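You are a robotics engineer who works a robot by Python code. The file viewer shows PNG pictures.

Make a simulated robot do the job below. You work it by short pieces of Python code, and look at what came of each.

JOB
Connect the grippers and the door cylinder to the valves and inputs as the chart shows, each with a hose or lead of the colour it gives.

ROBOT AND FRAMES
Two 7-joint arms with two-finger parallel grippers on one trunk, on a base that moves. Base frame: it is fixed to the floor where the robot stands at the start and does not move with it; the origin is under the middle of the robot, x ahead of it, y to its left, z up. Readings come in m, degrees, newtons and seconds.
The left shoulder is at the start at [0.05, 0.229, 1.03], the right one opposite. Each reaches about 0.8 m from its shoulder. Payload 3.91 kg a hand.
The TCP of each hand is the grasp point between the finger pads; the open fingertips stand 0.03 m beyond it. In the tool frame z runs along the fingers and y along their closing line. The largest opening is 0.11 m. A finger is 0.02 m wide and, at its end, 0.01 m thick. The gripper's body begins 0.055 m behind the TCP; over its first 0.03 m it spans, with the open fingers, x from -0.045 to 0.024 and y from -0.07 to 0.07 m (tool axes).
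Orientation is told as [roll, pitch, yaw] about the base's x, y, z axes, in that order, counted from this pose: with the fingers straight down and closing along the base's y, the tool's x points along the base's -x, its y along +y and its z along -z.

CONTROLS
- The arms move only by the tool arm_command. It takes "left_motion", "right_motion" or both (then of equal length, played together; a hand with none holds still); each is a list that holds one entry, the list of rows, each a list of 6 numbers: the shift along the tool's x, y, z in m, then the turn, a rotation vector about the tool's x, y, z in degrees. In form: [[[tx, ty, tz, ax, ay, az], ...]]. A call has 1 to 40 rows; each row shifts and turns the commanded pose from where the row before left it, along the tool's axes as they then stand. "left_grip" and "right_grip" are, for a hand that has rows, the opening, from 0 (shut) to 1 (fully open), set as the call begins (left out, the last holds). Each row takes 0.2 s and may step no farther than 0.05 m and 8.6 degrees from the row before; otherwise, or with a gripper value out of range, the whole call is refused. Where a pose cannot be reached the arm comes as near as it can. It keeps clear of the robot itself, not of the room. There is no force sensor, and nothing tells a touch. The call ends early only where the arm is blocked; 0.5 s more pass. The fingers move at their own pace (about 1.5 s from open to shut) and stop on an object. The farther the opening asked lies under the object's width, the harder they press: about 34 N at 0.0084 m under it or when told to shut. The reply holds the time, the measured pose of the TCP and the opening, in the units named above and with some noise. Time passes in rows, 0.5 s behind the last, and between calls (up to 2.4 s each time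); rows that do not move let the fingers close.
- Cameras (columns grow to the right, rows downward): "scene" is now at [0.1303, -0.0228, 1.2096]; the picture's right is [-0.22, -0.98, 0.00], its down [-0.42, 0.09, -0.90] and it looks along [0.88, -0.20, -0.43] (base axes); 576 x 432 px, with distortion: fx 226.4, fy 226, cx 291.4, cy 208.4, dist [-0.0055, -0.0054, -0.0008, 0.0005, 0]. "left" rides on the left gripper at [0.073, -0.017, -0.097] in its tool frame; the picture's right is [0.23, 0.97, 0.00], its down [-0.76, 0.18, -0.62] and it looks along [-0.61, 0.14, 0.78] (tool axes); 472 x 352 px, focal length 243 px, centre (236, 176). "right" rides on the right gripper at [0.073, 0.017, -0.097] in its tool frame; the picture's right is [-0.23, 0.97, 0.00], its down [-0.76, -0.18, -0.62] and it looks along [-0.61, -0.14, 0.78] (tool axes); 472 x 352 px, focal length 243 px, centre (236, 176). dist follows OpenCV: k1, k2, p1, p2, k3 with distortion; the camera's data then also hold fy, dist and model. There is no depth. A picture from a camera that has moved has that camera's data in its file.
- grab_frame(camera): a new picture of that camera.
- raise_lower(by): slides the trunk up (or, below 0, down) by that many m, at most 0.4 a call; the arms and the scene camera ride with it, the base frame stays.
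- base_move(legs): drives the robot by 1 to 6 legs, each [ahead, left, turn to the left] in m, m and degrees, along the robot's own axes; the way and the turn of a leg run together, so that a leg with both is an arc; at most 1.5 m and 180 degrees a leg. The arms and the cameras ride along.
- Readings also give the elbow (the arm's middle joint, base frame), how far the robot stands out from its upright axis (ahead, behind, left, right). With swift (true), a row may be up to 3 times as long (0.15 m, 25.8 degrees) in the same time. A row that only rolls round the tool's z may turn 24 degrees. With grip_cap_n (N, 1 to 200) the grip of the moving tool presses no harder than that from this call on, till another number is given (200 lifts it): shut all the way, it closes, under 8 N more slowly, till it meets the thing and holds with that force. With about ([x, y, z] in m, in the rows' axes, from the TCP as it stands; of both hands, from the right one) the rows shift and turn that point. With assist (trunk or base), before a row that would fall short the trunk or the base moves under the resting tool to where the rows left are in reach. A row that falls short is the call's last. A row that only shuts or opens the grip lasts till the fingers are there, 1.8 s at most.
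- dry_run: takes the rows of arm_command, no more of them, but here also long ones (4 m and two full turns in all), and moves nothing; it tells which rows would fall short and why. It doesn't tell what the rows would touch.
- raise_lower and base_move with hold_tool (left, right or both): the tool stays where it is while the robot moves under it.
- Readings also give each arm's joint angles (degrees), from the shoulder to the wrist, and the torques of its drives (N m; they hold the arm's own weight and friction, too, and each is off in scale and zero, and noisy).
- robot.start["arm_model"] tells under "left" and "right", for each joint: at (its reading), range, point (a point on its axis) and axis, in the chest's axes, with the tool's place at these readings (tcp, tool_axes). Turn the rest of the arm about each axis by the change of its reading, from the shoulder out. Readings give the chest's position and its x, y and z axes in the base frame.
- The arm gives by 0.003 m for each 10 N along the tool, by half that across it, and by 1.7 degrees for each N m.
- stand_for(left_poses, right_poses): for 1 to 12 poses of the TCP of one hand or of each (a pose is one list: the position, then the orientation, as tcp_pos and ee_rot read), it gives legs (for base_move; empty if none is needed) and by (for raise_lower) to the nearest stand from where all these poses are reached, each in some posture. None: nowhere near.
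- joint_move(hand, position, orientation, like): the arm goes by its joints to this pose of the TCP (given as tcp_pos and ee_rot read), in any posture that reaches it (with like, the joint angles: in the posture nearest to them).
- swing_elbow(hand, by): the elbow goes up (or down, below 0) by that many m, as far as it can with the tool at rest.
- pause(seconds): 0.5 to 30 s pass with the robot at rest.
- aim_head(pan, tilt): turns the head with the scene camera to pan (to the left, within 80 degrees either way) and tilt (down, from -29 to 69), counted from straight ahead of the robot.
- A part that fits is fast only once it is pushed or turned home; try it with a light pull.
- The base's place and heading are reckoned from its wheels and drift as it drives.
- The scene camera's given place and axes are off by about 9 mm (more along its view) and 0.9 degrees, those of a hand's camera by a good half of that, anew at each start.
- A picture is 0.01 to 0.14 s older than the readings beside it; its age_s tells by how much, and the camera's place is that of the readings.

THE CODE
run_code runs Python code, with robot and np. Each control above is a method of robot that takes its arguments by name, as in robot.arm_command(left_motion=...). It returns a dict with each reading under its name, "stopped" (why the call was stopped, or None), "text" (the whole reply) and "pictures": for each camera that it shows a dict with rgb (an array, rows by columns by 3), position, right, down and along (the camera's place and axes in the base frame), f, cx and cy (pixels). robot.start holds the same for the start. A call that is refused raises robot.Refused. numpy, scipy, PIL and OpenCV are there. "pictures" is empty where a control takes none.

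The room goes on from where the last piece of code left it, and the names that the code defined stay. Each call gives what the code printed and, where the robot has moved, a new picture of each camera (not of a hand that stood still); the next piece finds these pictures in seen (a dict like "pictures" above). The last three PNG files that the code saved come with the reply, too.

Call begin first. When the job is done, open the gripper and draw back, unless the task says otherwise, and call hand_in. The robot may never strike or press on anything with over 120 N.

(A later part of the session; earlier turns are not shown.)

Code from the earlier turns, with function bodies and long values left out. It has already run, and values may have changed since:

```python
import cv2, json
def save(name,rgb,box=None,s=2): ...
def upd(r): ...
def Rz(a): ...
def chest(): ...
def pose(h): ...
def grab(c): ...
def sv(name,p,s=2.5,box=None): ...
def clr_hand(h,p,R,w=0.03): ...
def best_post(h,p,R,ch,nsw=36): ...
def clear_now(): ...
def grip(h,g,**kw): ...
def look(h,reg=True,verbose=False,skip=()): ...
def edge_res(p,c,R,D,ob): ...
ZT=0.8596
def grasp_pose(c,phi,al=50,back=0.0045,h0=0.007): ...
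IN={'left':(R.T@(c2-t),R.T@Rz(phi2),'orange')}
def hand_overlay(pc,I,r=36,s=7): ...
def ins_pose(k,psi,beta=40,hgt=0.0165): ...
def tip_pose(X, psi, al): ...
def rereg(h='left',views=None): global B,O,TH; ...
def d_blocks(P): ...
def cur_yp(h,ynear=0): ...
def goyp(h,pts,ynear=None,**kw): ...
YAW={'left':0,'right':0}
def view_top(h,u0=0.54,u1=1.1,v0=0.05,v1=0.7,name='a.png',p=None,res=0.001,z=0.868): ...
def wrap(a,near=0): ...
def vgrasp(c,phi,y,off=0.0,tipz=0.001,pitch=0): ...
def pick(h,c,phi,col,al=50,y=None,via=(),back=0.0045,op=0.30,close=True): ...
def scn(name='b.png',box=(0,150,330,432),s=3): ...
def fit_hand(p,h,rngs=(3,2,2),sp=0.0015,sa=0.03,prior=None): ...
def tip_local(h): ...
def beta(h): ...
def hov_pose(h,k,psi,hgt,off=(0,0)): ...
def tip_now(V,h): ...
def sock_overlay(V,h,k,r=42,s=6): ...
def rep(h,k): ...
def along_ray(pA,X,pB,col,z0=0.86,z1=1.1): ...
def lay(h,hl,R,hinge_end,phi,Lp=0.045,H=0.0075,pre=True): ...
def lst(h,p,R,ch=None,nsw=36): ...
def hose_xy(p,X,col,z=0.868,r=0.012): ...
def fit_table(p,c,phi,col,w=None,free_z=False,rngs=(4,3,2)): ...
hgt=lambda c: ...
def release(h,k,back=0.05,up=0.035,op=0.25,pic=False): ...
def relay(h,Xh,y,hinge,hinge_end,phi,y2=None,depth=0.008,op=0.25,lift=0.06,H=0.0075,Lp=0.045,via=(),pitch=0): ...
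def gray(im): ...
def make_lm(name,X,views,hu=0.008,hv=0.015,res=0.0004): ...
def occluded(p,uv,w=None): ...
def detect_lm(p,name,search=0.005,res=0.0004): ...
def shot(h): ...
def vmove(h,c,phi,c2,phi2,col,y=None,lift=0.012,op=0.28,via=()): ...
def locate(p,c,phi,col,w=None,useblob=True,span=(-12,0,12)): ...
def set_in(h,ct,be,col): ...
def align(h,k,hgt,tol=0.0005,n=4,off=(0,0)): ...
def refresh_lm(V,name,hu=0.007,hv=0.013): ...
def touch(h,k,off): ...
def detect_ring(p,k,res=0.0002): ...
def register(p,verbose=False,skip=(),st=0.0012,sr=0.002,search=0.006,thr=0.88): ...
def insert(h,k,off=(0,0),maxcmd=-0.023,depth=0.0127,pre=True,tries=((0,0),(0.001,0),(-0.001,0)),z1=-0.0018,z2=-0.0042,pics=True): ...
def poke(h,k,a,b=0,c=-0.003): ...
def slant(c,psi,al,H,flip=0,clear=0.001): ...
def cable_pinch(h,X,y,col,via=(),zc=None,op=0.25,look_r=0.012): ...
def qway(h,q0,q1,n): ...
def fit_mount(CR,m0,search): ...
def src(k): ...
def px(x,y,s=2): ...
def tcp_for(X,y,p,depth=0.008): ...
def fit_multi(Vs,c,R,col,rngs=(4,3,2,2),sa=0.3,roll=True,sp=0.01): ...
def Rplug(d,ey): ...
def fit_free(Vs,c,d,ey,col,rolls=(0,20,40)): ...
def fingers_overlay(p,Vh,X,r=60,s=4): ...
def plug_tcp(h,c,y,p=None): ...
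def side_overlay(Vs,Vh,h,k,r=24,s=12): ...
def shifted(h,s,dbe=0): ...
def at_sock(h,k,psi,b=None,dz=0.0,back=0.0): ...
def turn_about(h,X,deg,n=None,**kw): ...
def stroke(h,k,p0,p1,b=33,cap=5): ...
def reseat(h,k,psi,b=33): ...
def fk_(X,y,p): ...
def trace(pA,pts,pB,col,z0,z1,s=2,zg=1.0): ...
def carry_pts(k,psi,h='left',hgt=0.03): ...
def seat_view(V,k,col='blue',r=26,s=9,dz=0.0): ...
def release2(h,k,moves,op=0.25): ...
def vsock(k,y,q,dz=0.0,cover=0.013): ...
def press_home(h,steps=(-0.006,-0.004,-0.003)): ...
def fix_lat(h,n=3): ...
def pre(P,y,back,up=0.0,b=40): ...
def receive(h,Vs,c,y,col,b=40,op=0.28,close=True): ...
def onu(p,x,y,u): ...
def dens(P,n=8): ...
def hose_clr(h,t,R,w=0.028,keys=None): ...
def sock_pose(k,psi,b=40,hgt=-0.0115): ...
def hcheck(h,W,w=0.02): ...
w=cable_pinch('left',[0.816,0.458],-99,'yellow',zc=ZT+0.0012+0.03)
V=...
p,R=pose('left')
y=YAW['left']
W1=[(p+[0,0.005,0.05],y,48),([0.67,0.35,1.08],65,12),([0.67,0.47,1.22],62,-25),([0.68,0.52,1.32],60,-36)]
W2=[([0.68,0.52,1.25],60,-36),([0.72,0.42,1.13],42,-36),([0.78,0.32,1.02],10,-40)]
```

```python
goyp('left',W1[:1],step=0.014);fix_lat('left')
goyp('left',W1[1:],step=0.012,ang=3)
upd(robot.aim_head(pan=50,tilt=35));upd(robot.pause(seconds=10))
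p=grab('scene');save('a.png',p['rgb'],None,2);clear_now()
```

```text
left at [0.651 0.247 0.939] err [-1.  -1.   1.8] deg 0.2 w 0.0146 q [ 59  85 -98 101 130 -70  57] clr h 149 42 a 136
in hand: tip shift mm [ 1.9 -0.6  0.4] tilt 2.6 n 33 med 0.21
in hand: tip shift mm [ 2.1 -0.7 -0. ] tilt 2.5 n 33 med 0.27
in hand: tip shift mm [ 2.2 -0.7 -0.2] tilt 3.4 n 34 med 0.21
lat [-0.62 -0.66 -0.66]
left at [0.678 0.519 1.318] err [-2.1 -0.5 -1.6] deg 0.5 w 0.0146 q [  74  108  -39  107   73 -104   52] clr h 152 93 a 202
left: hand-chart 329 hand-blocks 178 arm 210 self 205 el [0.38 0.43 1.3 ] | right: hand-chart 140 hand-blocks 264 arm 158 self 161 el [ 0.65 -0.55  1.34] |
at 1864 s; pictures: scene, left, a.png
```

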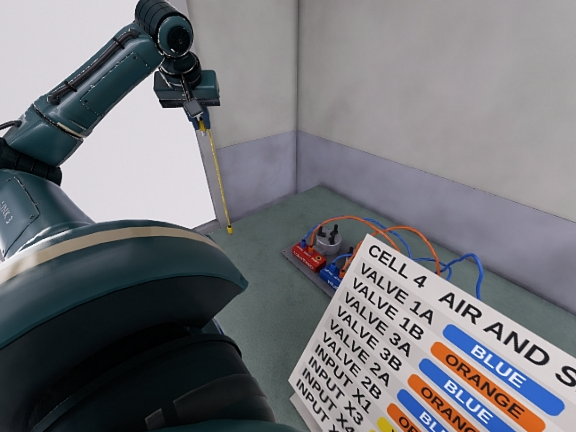

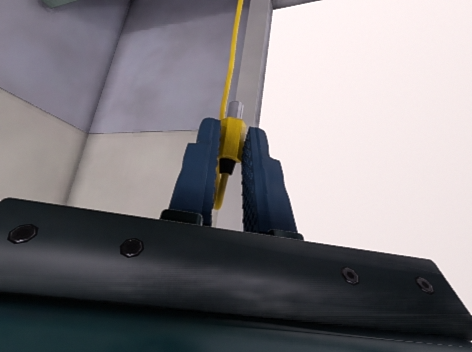

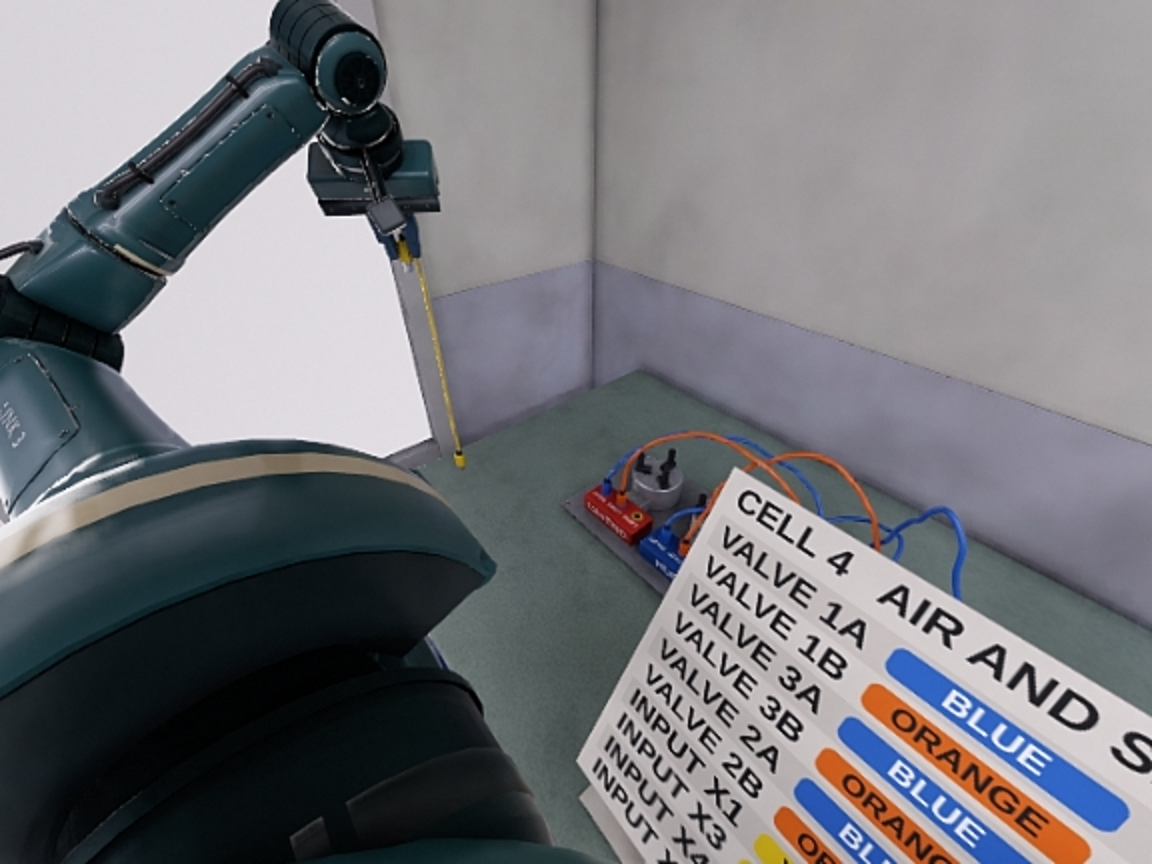

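```python
ct=IN['left'][0]+[0.0009,0,0.001];IN['left']=(ct,)+IN['left'][1:]
b=-beta('left');t,_,_=carry_pts('C_PART',0,hgt=0.012)
W2=[([0.645,0.515,1.29],60,-36),([0.645,0.51,1.235],60,-36),([0.69,0.42,1.13],45,-36),([0.77,0.32,1.02],12,-40),(t+[-0.02,0,0.015],0,b)]
goyp('left',W2,step=0.012,ang=3)
upd(robot.aim_head(pan=40,tilt=40));p=grab('scene');save('a.png',p['rgb'],None,2)
V=look('left',verbose=True);sv('b.png',V,2);I,pc=fit_hand(look('left',False),'left')
```

```text
left at [0.837 0.299 0.97 ] err [-1.  -0.7  0.6] deg 0.1 w 0.0146 q [ 61  86 -92 117  34 -36  62] clr h 147 61 a 163
reg C_PART:0.23 LC_OPEN:0.16 LC_SHUT:0.12 LC_PART:0.08 LH_OPEN:0.08 LH_SHUT:0.08 dt mm [-0.3 -0.2  0.5] dr [-0.02  0.01 -0.  ]
in hand: tip shift mm [ 0.4 -0.3  0.2] tilt 1.3 n 34 med 0.39
at 1876 s; pictures: scene, left, a.png, b.png
```

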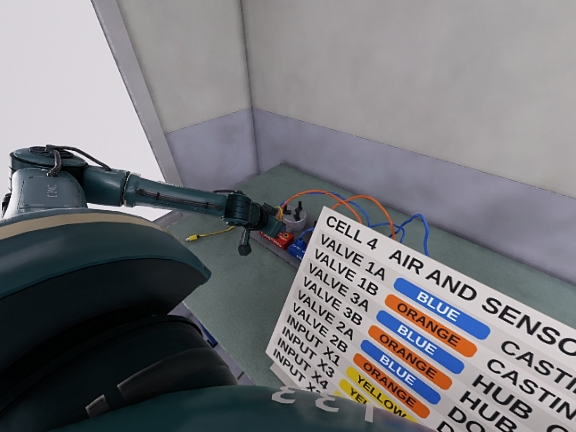

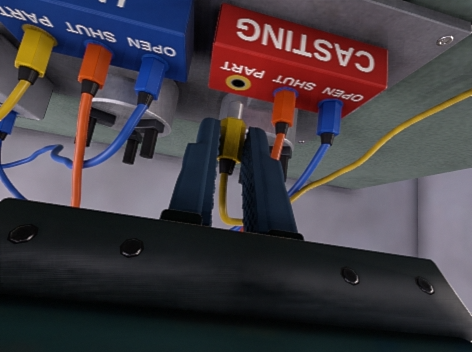

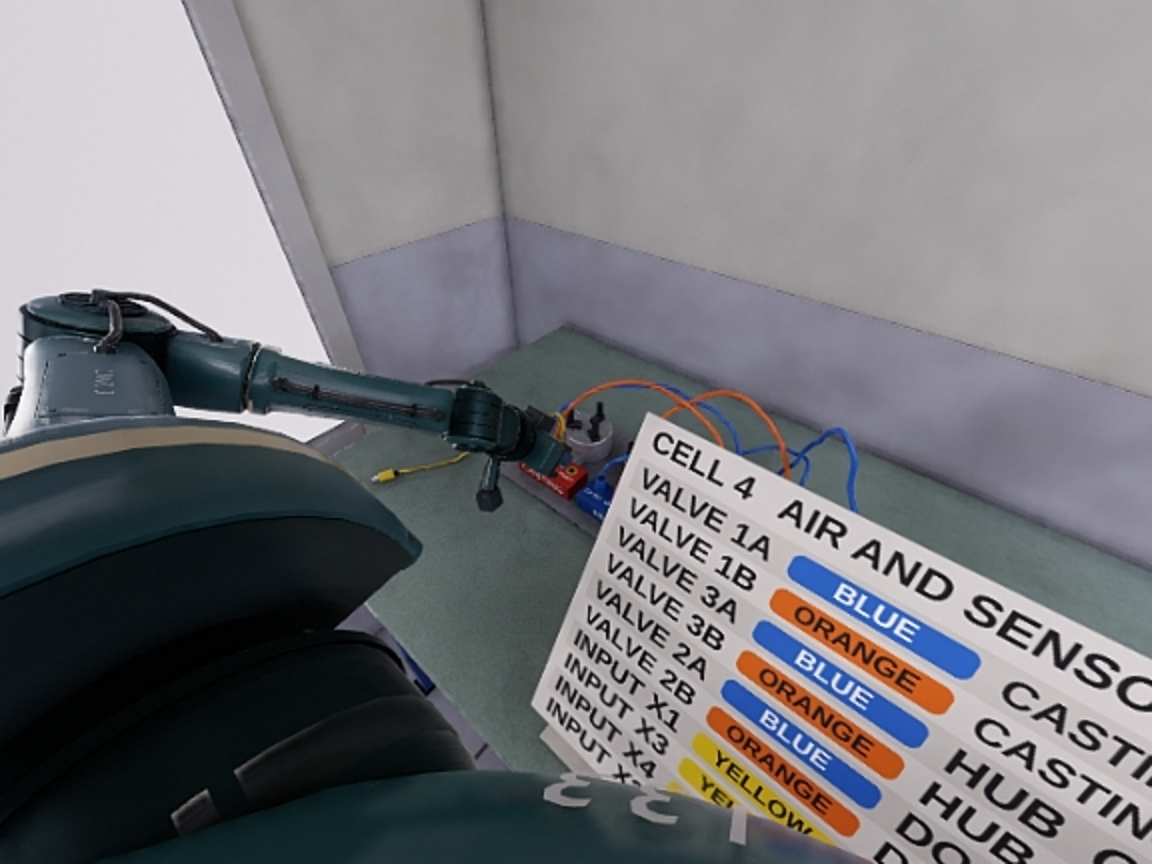

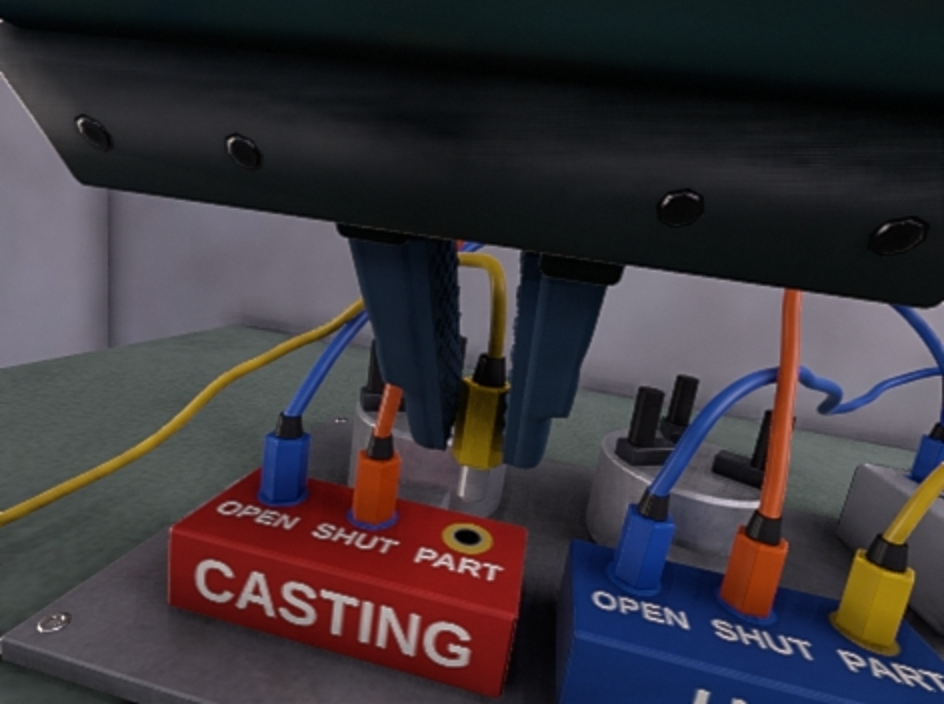

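```python
goyp('left',[(t,0,b)],step=0.01)
insert('left','C_PART',pre=False,depth=0.0117,maxcmd=-0.022,off=(-0.0004,0),tries=((0,0),(-0.001,0),(0.001,0)))
```

```text
left at [0.858 0.3   0.954] err [-0.6  0.2 -0.3] deg 0.1 w 0.0146 q [ 60  81 -92 112  34 -35  61] clr h 170 46 a 173
 al 6 [-0.4  1.2 -9.6]; al 6 [0.4 0.5 0. ];
  cmd -4.0 tip [-0.1 -0.4 -2.4] n 6 tq 4.93
  cmd -9.0 tip [-0.1 -0.4 -5.4] n 4 tq 4.46
  cmd -17.0 tip [  0.   -0.4 -11.5] n 3 tq 3.44
  cmd -20.0 tip [  0.1  -0.4 -11.6] n 3 tq 1.17
  cmd -8.6 tip [ -0.1  -0.4 -11.5] n 3 tq 9.34
C_PART ('yellow', -11.6, -11.5)
at 1881 s; pictures: scene, left, a.png
```

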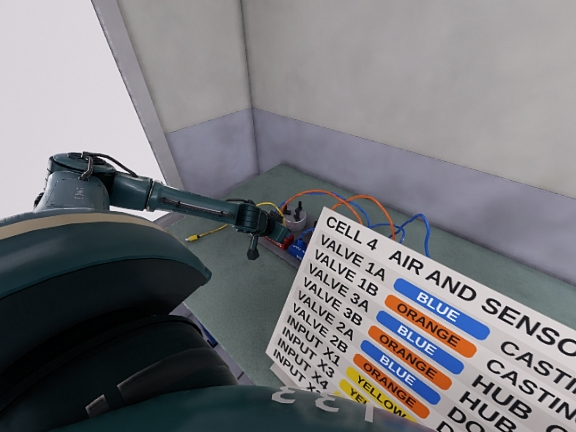

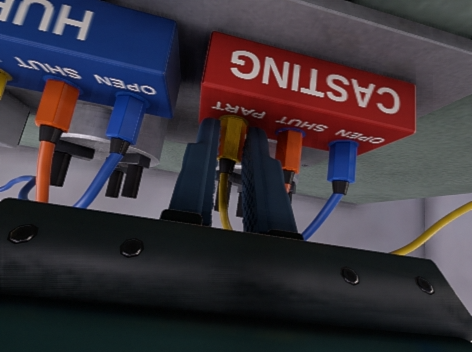

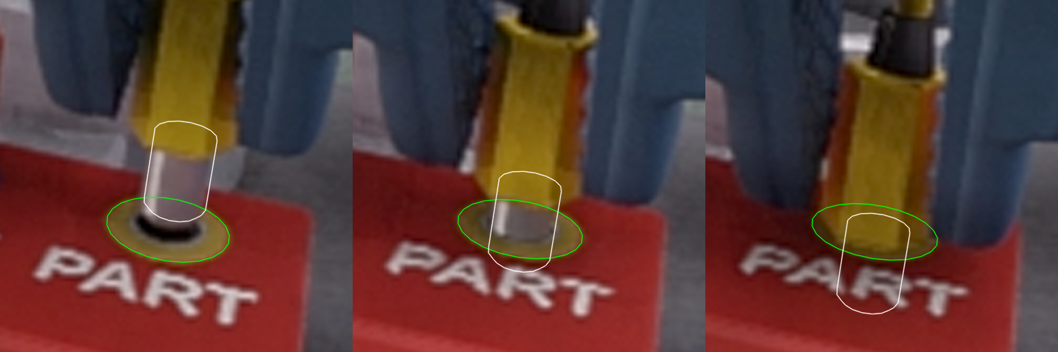

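```python
V=release2('left','C_PART',[(0.03,0,0.003,0,0),(0.085,0.0,0.015,0,3)],op=0.26)
sv('c.png',V,2)
goyp('left',[([0.745,0.30,1.02],-5,-28),([0.69,0.46,1.08],-30,0)],step=0.025)
grip('left',0.6)
V=view_top('left',0.56,1.0,0.2,0.70);sv('b.png',V,2)
```

```text
left: hand-chart 150 hand-blocks 71 arm 166 self 211 el [0.46 0.44 1.27] | right: hand-chart 139 hand-blocks 264 arm 162 self 161 el [ 0.66 -0.55  1.35] | 
left at [0.69  0.46  1.082] err [-0.1 -0.3  2. ] deg 0.2 w 0.0286 q [ 62 106 -69 103  96 -83 -32] clr h 138 94 a 169
at 1888 s; pictures: scene, left, c.png, a.png, b.png
```

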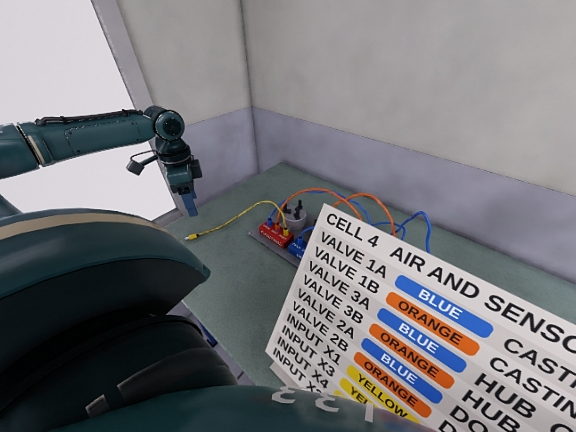

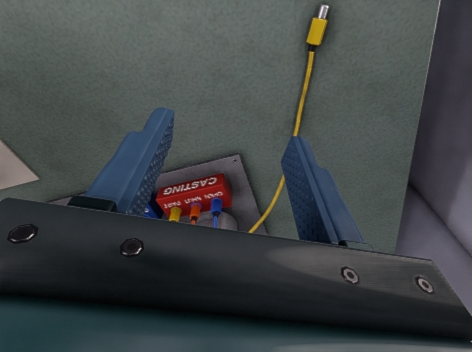

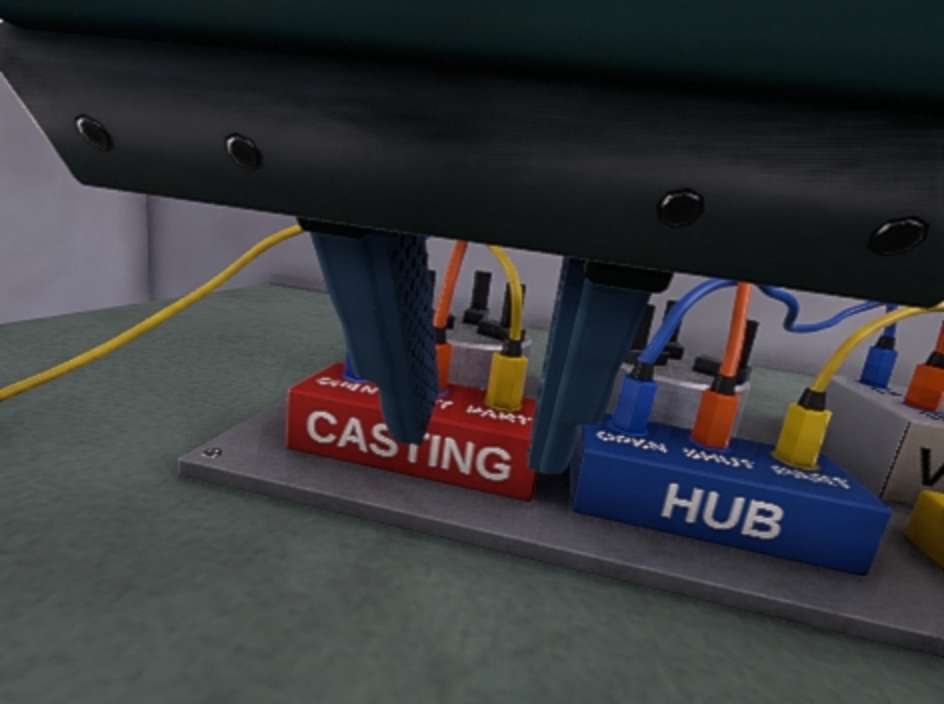

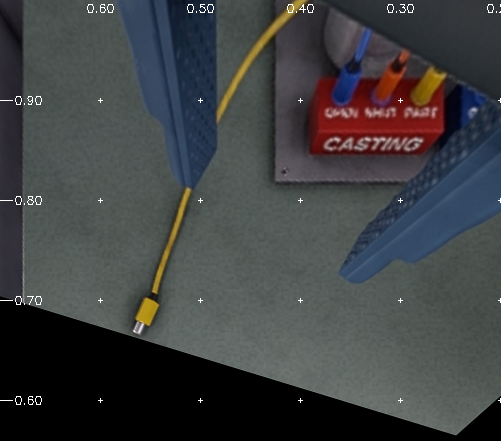

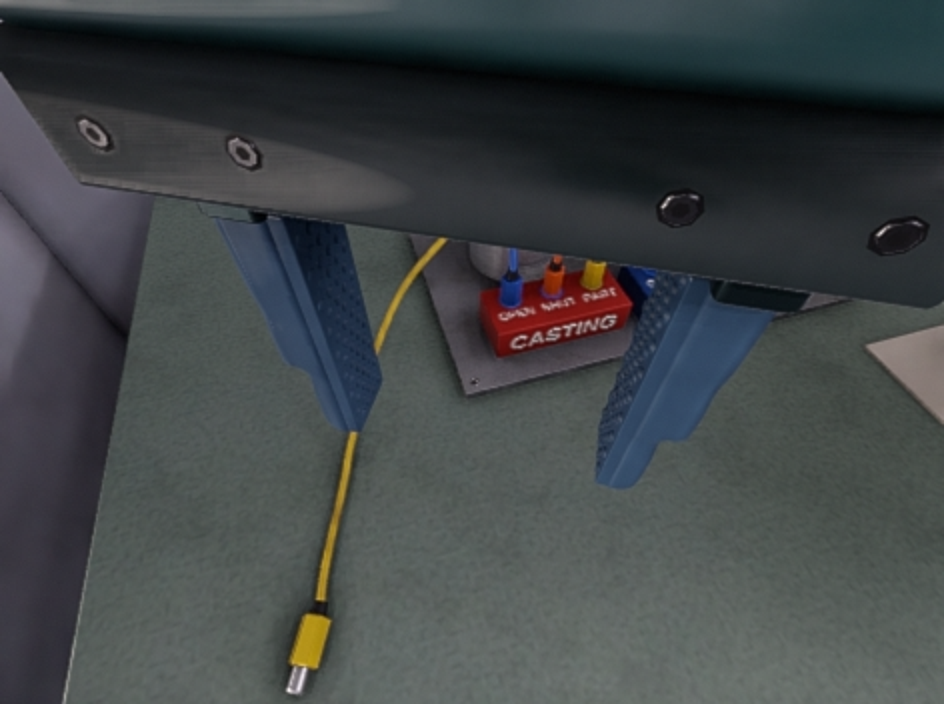

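```python
c,phi,ql=locate(V,[0.69,0.553,0.8671],160,'yellow');print(c,phi,ql)
gp,gR=grasp_pose(c,phi);y=wrap(phi+180,-30);b=best_post('left',gp,gR,chest());print(None if b is None else (np.round(b[1:4],3),np.round(b[4])),np.round(clr_hand('left',gp,gR),3))
via=[([0.70,0.53,1.01],-22,22)]
goyp('left',via+[(gp+[0,0,0.035],y,50),(gp,y,50)],test=True)
```

```text
[0.6886 0.5539 0.8671] 155.40742928052376 (67, 0.1)
(array([ 0.076,  0.103, 37.635]), array([ 62.,  19., 104.,  40.,  52.,  76., 109.])) [0.38  0.017]
check: rows 10 hand-chart 301 hand-blocks 17 arm 104 self 174 ikerr 0.1 qend [ 52.  56. -79.  40.  61. -99. -38.]
every row is in reach
at 1888 s; pictures: scene
```

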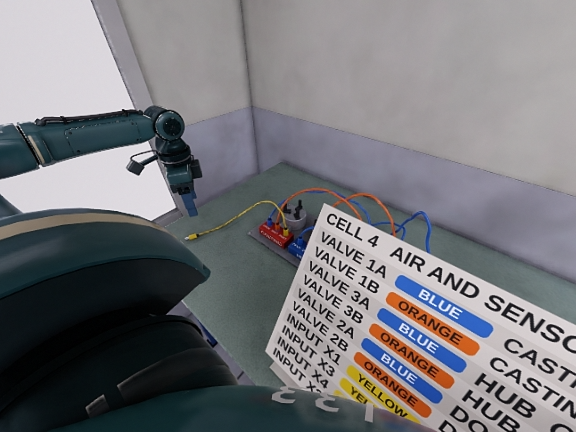

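```python
c,phi=pick('left',c,phi,'yellow',y=-25,via=via);print(beta('left'),IN['left'][0])
p,R=pose('left');b=-beta('left');y=YAW['left']
goyp('left',[(p+[0.01,-0.01,0.05],y,48)],step=0.014);fix_lat('left')
W=[([0.74,0.45,1.04],-28,12),([0.79,0.32,1.15],-30,-25),([0.85,0.20,1.19],-32,b),([0.86,0.125,1.12],-36,b),([0.85,0.105,1.0],-28,b)]
hcheck('left',W);goyp('left',W,test=True)
for psi in (-15,-20,-25,-30):
    t,R=sock_pose('X1',psi);print(psi,hose_clr('left',t,R,keys='GDE'),np.round(clr_hand('left',t,R),3),np.round(best_post('left',t,R,chest())[1:4],3))
```

```text
view1 [0.6894 0.5543 0.8671] 155.8 (89, 0.12)
view2 [0.6893 0.5537 0.8671] 155.9 (110, 0.15)
view3 err mm [-1.3  1.2 -0.9] (112, 0.13)
view4 err mm [-0.7  0.5 -1. ] (115, 0.13)
width 0.0145
in hand: tip shift mm [-0.  -0.4 -1.5] tilt 1.3 n 41 med 0.35
40.18613368934884 [-0.0027  0.      0.0294]
left at [0.718 0.536 0.937] err [ 1.2 -2.9 -0. ] deg 0.5 w 0.0145 q [  57   63  -80   51   63 -105  -35] clr h 368 42 a 127
in hand: tip shift mm [ 0.2 -0.4 -1.8] tilt 2.0 n 38 med 0.20
in hand: tip shift mm [ 0.3 -0.4 -1.8] tilt 2.8 n 39 med 0.25
in hand: tip shift mm [ 0.1 -0.4 -1.6] tilt 1.6 n 38 med 0.29
lat [-0.39 -0.38 -0.41]
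[0.74 0.45 1.04] {}
[0.79 0.32 1.15] {}
[0.85 0.2  1.19] {}
[0.86  0.125 1.12 ] {}
[0.85  0.105 1.   ] {'G': (14, 'tip')}
check: rows 23 hand-chart 28 hand-blocks 84 arm 38 self 164 ikerr 0.0 qend [ 51.  66. -73. 124.  42. -50.  40.]
every row is in reach
-15 {'D': (35, 'body'), 'E': (76, 'tip'), 'G': (27, 'body')} [0.031 0.021] [ 0.037  0.146 26.779]
-20 {'D': (33, 'body'), 'E': (74, 'body'), 'G': (24, 'body')} [0.037 0.021] [ 0.046  0.152 27.502]
-25 {'D': (29, 'body'), 'E': (68, 'body'), 'G': (21, 'body')} [0.044 0.021] [ 0.056  0.159 28.51 ]
-30 {'D': (26, 'body'), 'E': (63, 'body'), 'G': (18, 'body')} [0.052 0.021] [ 0.063  0.128 29.791]
at 1894 s; pictures: scene, left, a.png
```

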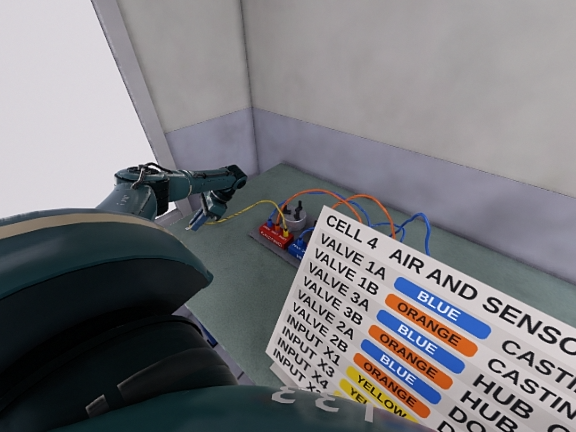

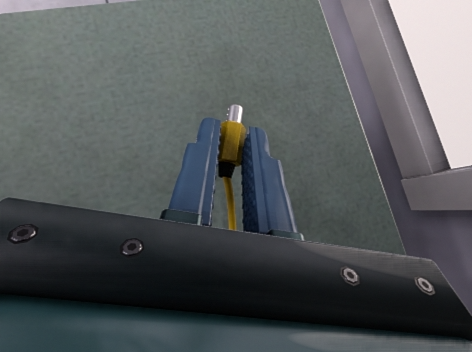

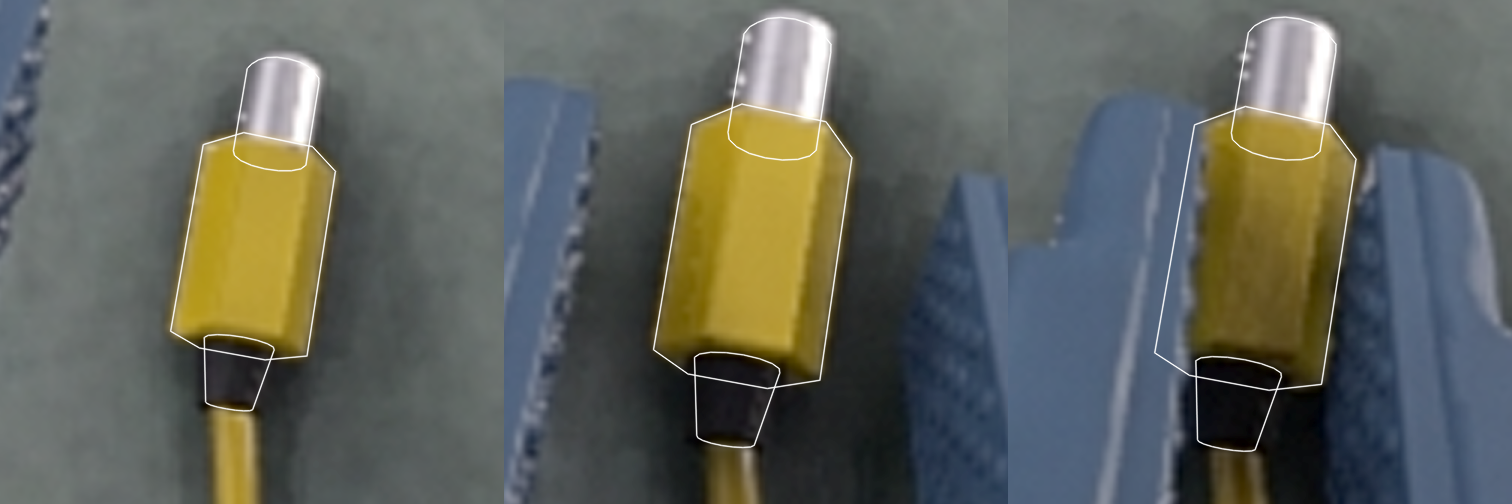

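```python
ct=IN['left'][0]+[-0.0006,0,-0.0007];IN['left']=(ct,)+IN['left'][1:]
goyp('right',[([1.0,-0.30,1.22],100,-30)])
upd(robot.aim_head(pan=25,tilt=35))
goyp('left',W[:3],step=0.014,ang=4);scn('c.png',(130,130,410,330),3)
goyp('left',W[3:],step=0.012,ang=4)
V=look('left',verbose=True);sv('a.png',V,2);VR=look('right');sv('b.png',VR,4,(90,130,290,330))
```

```text
right at [ 1.    -0.298  1.219] err [ 0.2  1.7 -0.9] deg 0.1 w 0.1101 q [104  27 -97  43 129 -94 -81] clr h 151 198 a 105
left at [0.848 0.199 1.191] err [-2.2 -0.8  1.4] deg 0.3 w 0.0145 q [ 67  82 -54 122  89 -63   8] clr h 83 84 a 158
left at [0.851 0.105 1.   ] err [ 1.1 -0.3 -0.4] deg 0.3 w 0.0145 q [ 46  64 -68 124  42 -51  38] clr h 28 92 a 38
reg X1:0.05 LX3:0.07 LX4:0.11 LD_HOME:0.10 dt mm [-0.3 -0.6  0.5] dr [ 0.   -0.03 -0.06]
at 1910 s; pictures: scene, right, left, c.png, a.png, b.png
```

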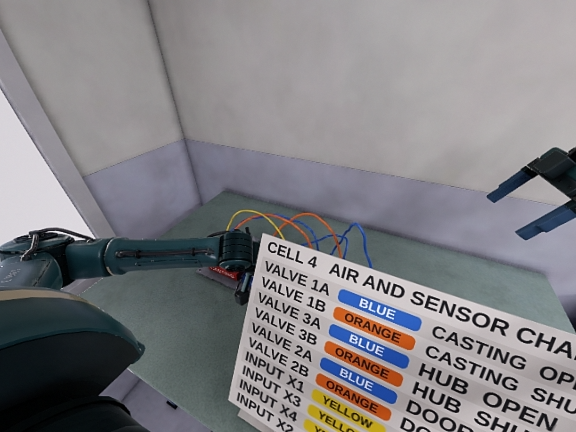

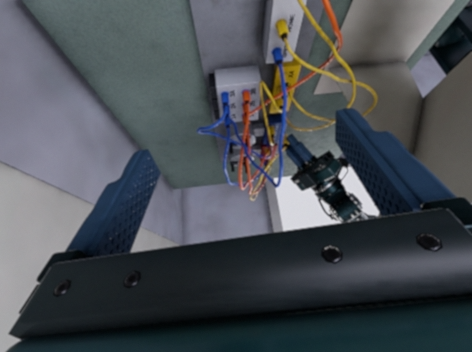

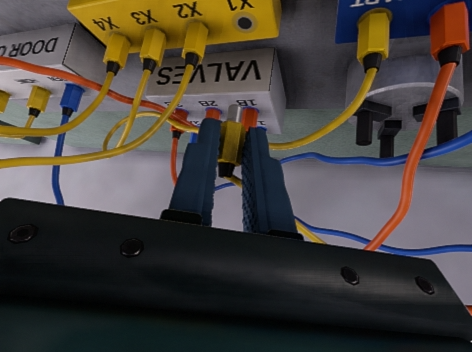

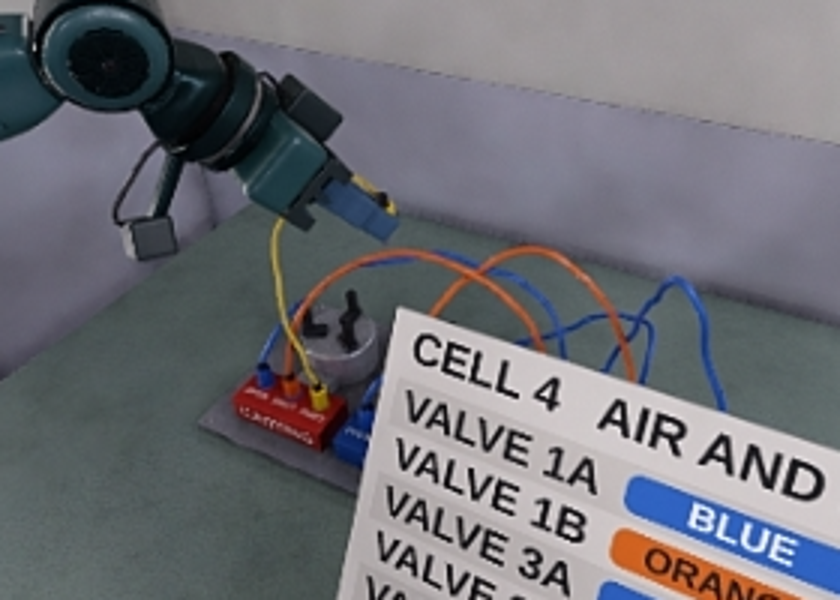

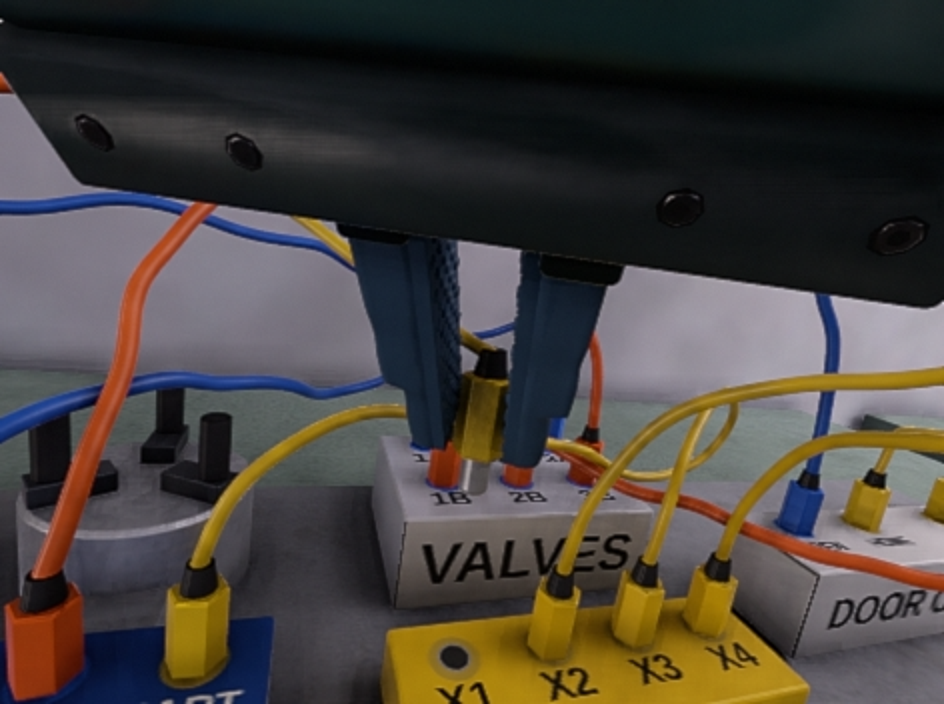

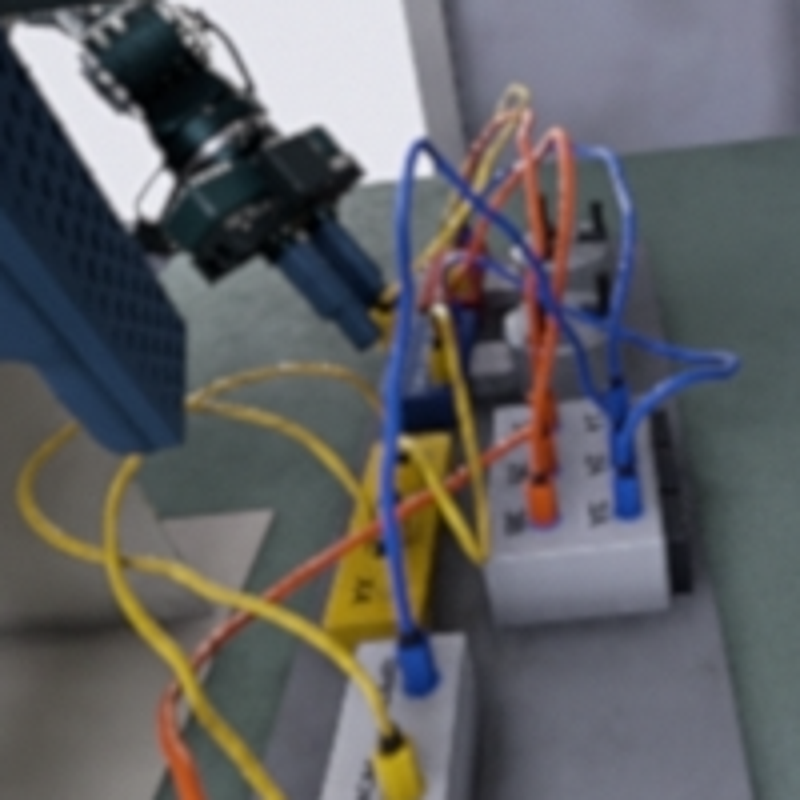

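```python
t,_,b=carry_pts('X1',-25,hgt=0.010)
goyp('left',[(t+[-0.002,0.002,0.015],-25,b),(t,-25,b)],step=0.01)
V=look('left',verbose=True);sv('b.png',V,2);clear_now();I,pc=fit_hand(look('left',False),'left')
insert('left','X1',pre=False,depth=0.0117,maxcmd=-0.022,off=tuple((Rz(-25)@[-0.0004,0,0])[:2]),tries=((0,0),(-0.001,0),(0.001,0)))
```

```text
left at [0.854 0.099 0.944] err [-0.5  0.8 -1.1] deg 0.2 w 0.0145 q [ 41  60 -69 118  32 -49  44] clr h 36 42 a 39
reg X1:0.57 LH_PART:0.49 LX1:0.24 LX2:0.03 LX3:0.26 LX4:0.16 dt mm [-0.6 -0.7  1.2] dr [-0.06  0.02 -0.03]
left: hand-chart 45 hand-blocks 41 arm 48 self 162 el [0.57 0.39 1.14] | right: hand-chart 179 hand-blocks 196 arm 100 self 111 el [ 0.73 -0.45  1.34] | 
in hand: tip shift mm [ 0.1 -0.3  0.1] tilt 0.1 n 43 med 0.73
 al 6 [ 0.9  0.9 -6.3]; al 6 [-0.  -0.  -1.3];
  cmd -4.0 tip [-0.4  0.2 -2.8] n 4 tq 7.42
  cmd -9.0 tip [-0.4  0.3 -5.6] n 4 tq 6.56
  cmd -17.0 tip [ -0.4   0.3 -11.7] n 4 tq 5.13
  cmd -20.0 tip [ -0.4   0.3 -11.8] n 4 tq 3.72
  cmd -8.8 tip [ -0.5   0.4 -11.7] n 4 tq 10.91
X1 ('yellow', -11.8, -11.7)
at 1916 s; pictures: scene, left, b.png, a.png
```

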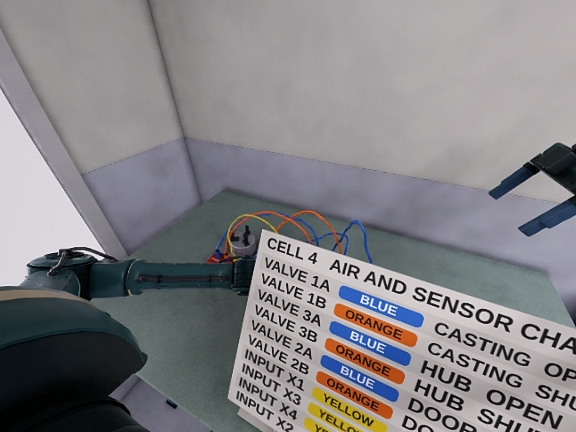

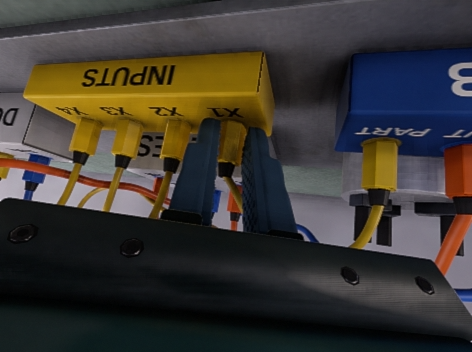

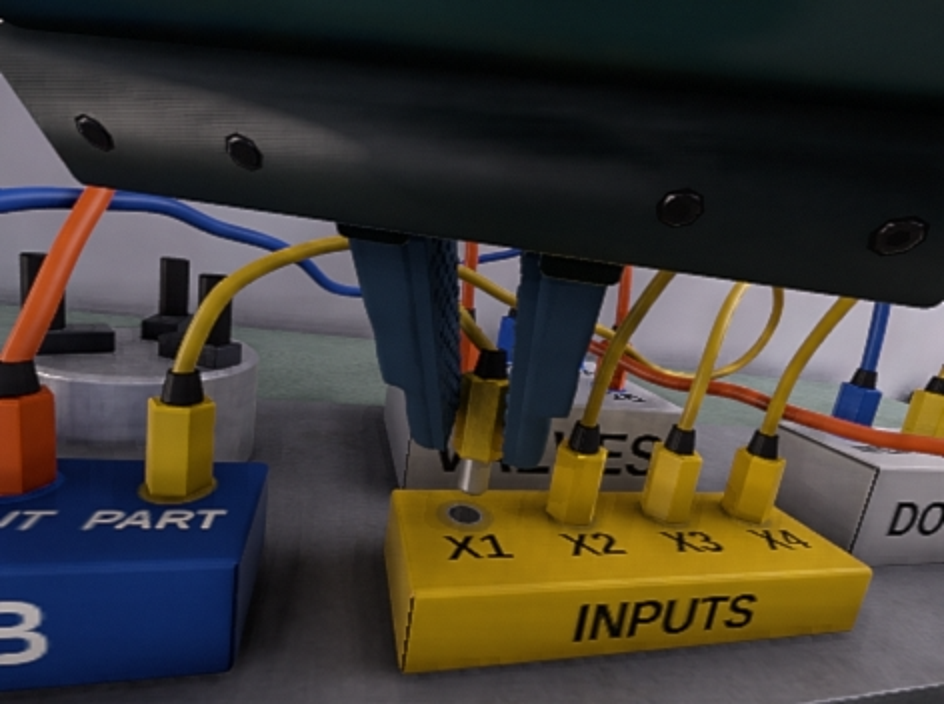

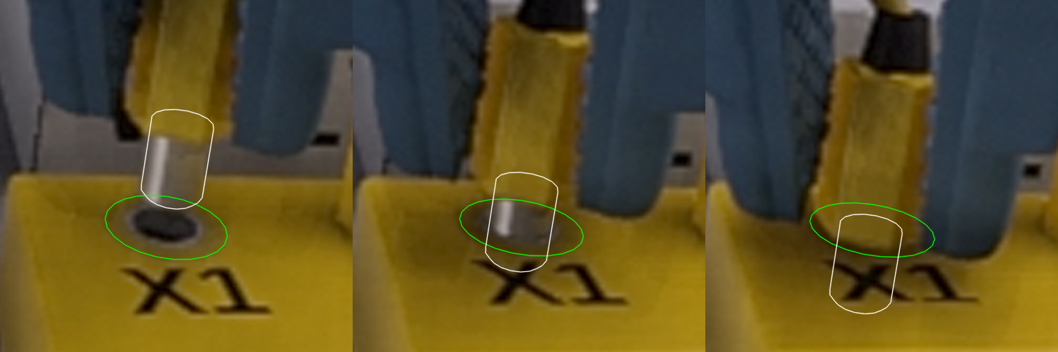

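```python
V=release2('left','X1',[(0.028,0,0.005,0,0),(0.065,0.015,0.015,-2,3)],op=0.25)
sv('a.png',V,2);VR=look('right');sv('b.png',VR,4,(90,130,290,330));scn('c.png',(130,130,410,330),3)
```

```text
left: hand-chart 62 hand-blocks 40 arm 65 self 162 el [0.52 0.42 1.18] | right: hand-chart 179 hand-blocks 197 arm 99 self 111 el [ 0.73 -0.45  1.34] |
at 1919 s; pictures: scene, left, a.png, b.png, c.png
```

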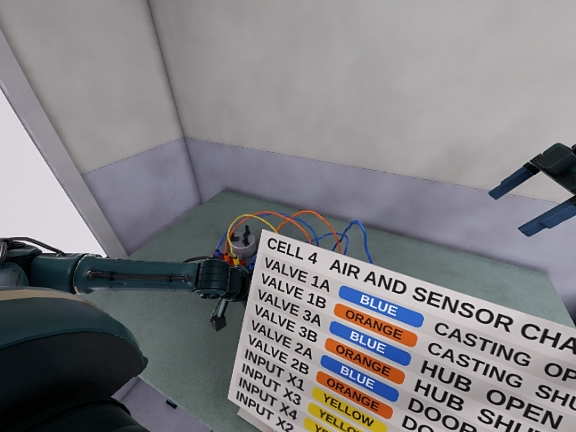

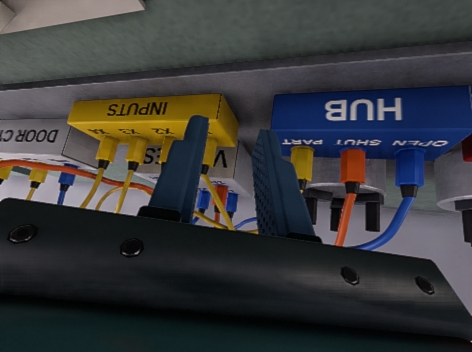

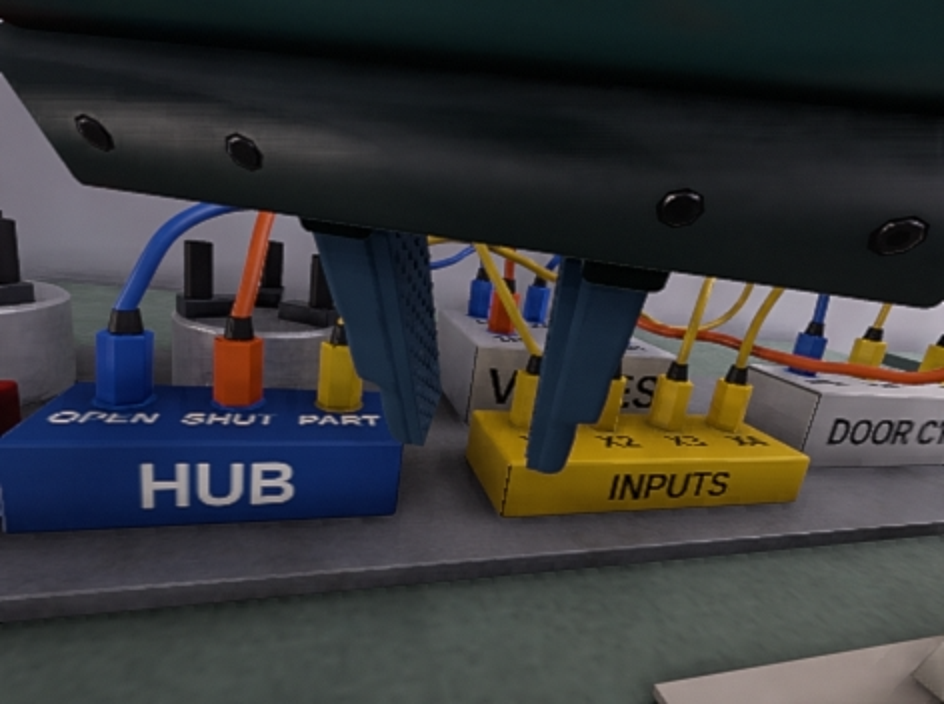

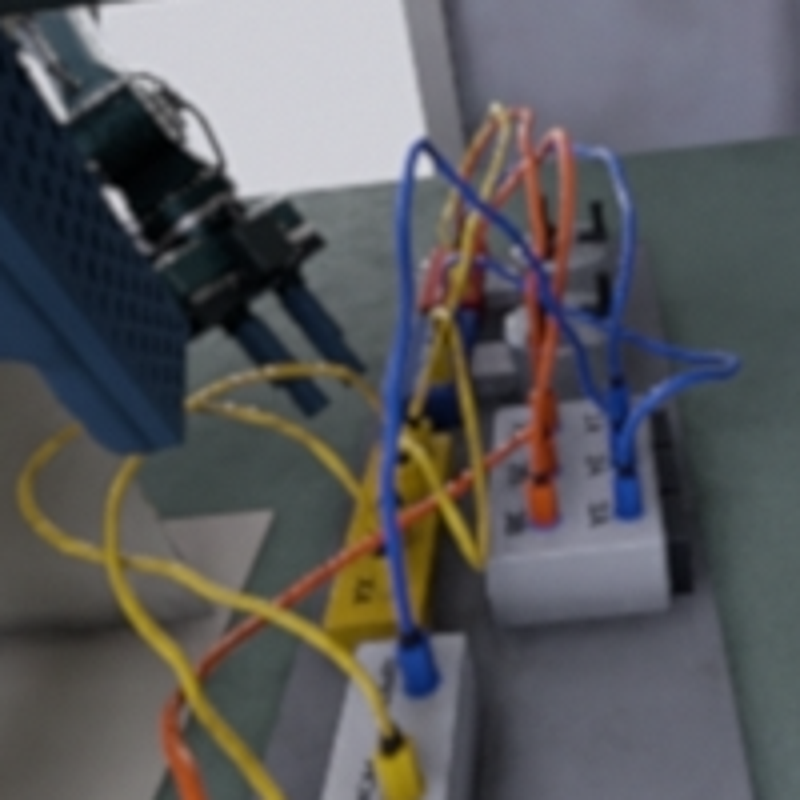

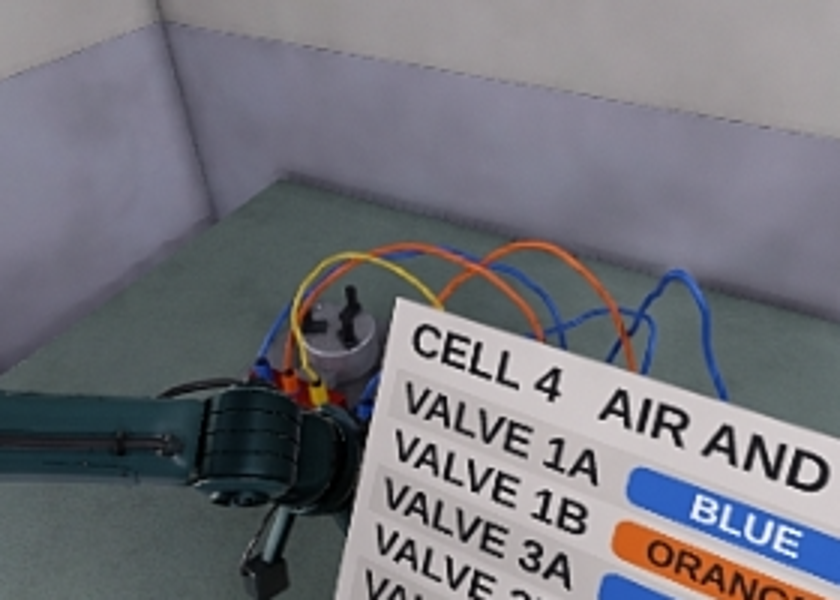

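```python
def lab(im,t):
    im=np.ascontiguousarray(im);cv2.putText(im,t,(6,20),0,0.6,(255,255,255),2);return im
goyp('left',[([0.775,0.16,0.99],-30,-35)],step=0.02);grip('left',1.0)
VA=look('left',verbose=True);sv('b.png',VA,2)
goyp('left',[([0.76,0.29,0.99],-5,-35)],step=0.02)
VB=look('left',verbose=True);sv('c.png',VB,2)
r1=np.hstack([lab(seat_view(VA,k,r=26,s=5),k) for k in('X1','X2','X3','X4','1B','2B')])
r2=np.hstack([lab(seat_view(VB,k,r=26,s=5),k) for k in('C_OPEN','C_SHUT','C_PART','H_OPEN','H_SHUT','H_PART')])
save('a.png',np.vstack([r1,r2]),None,1)
```

```text
left at [0.774 0.158 0.989] err [-0.8 -1.9 -1.2] deg 0.2 w 0.0277 q [ 40  82 -68 134  46 -44  34] clr h 40 68 a 71
reg LH_OPEN:0.12 LH_SHUT:0.11 LH_PART:0.18 LX1:0.23 LX2:0.06 dt mm [-0.7  0.   1.3] dr [-0.01  0.01  0.03]
left at [0.759 0.292 0.988] err [-1.5  1.5 -1.6] deg 0.5 w 0.1101 q [ 36 100 -70 130  39 -32  56] clr h 59 91 a 101
reg LC_OPEN:0.04 LC_SHUT:0.03 LC_PART:0.07 LH_OPEN:0.02 LH_SHUT:0.05 dt mm [-0.3 -1.1  1.1] dr [ 0.02 -0.01 -0.  ]
at 1923 s; pictures: scene, left, b.png, c.png, a.png
```

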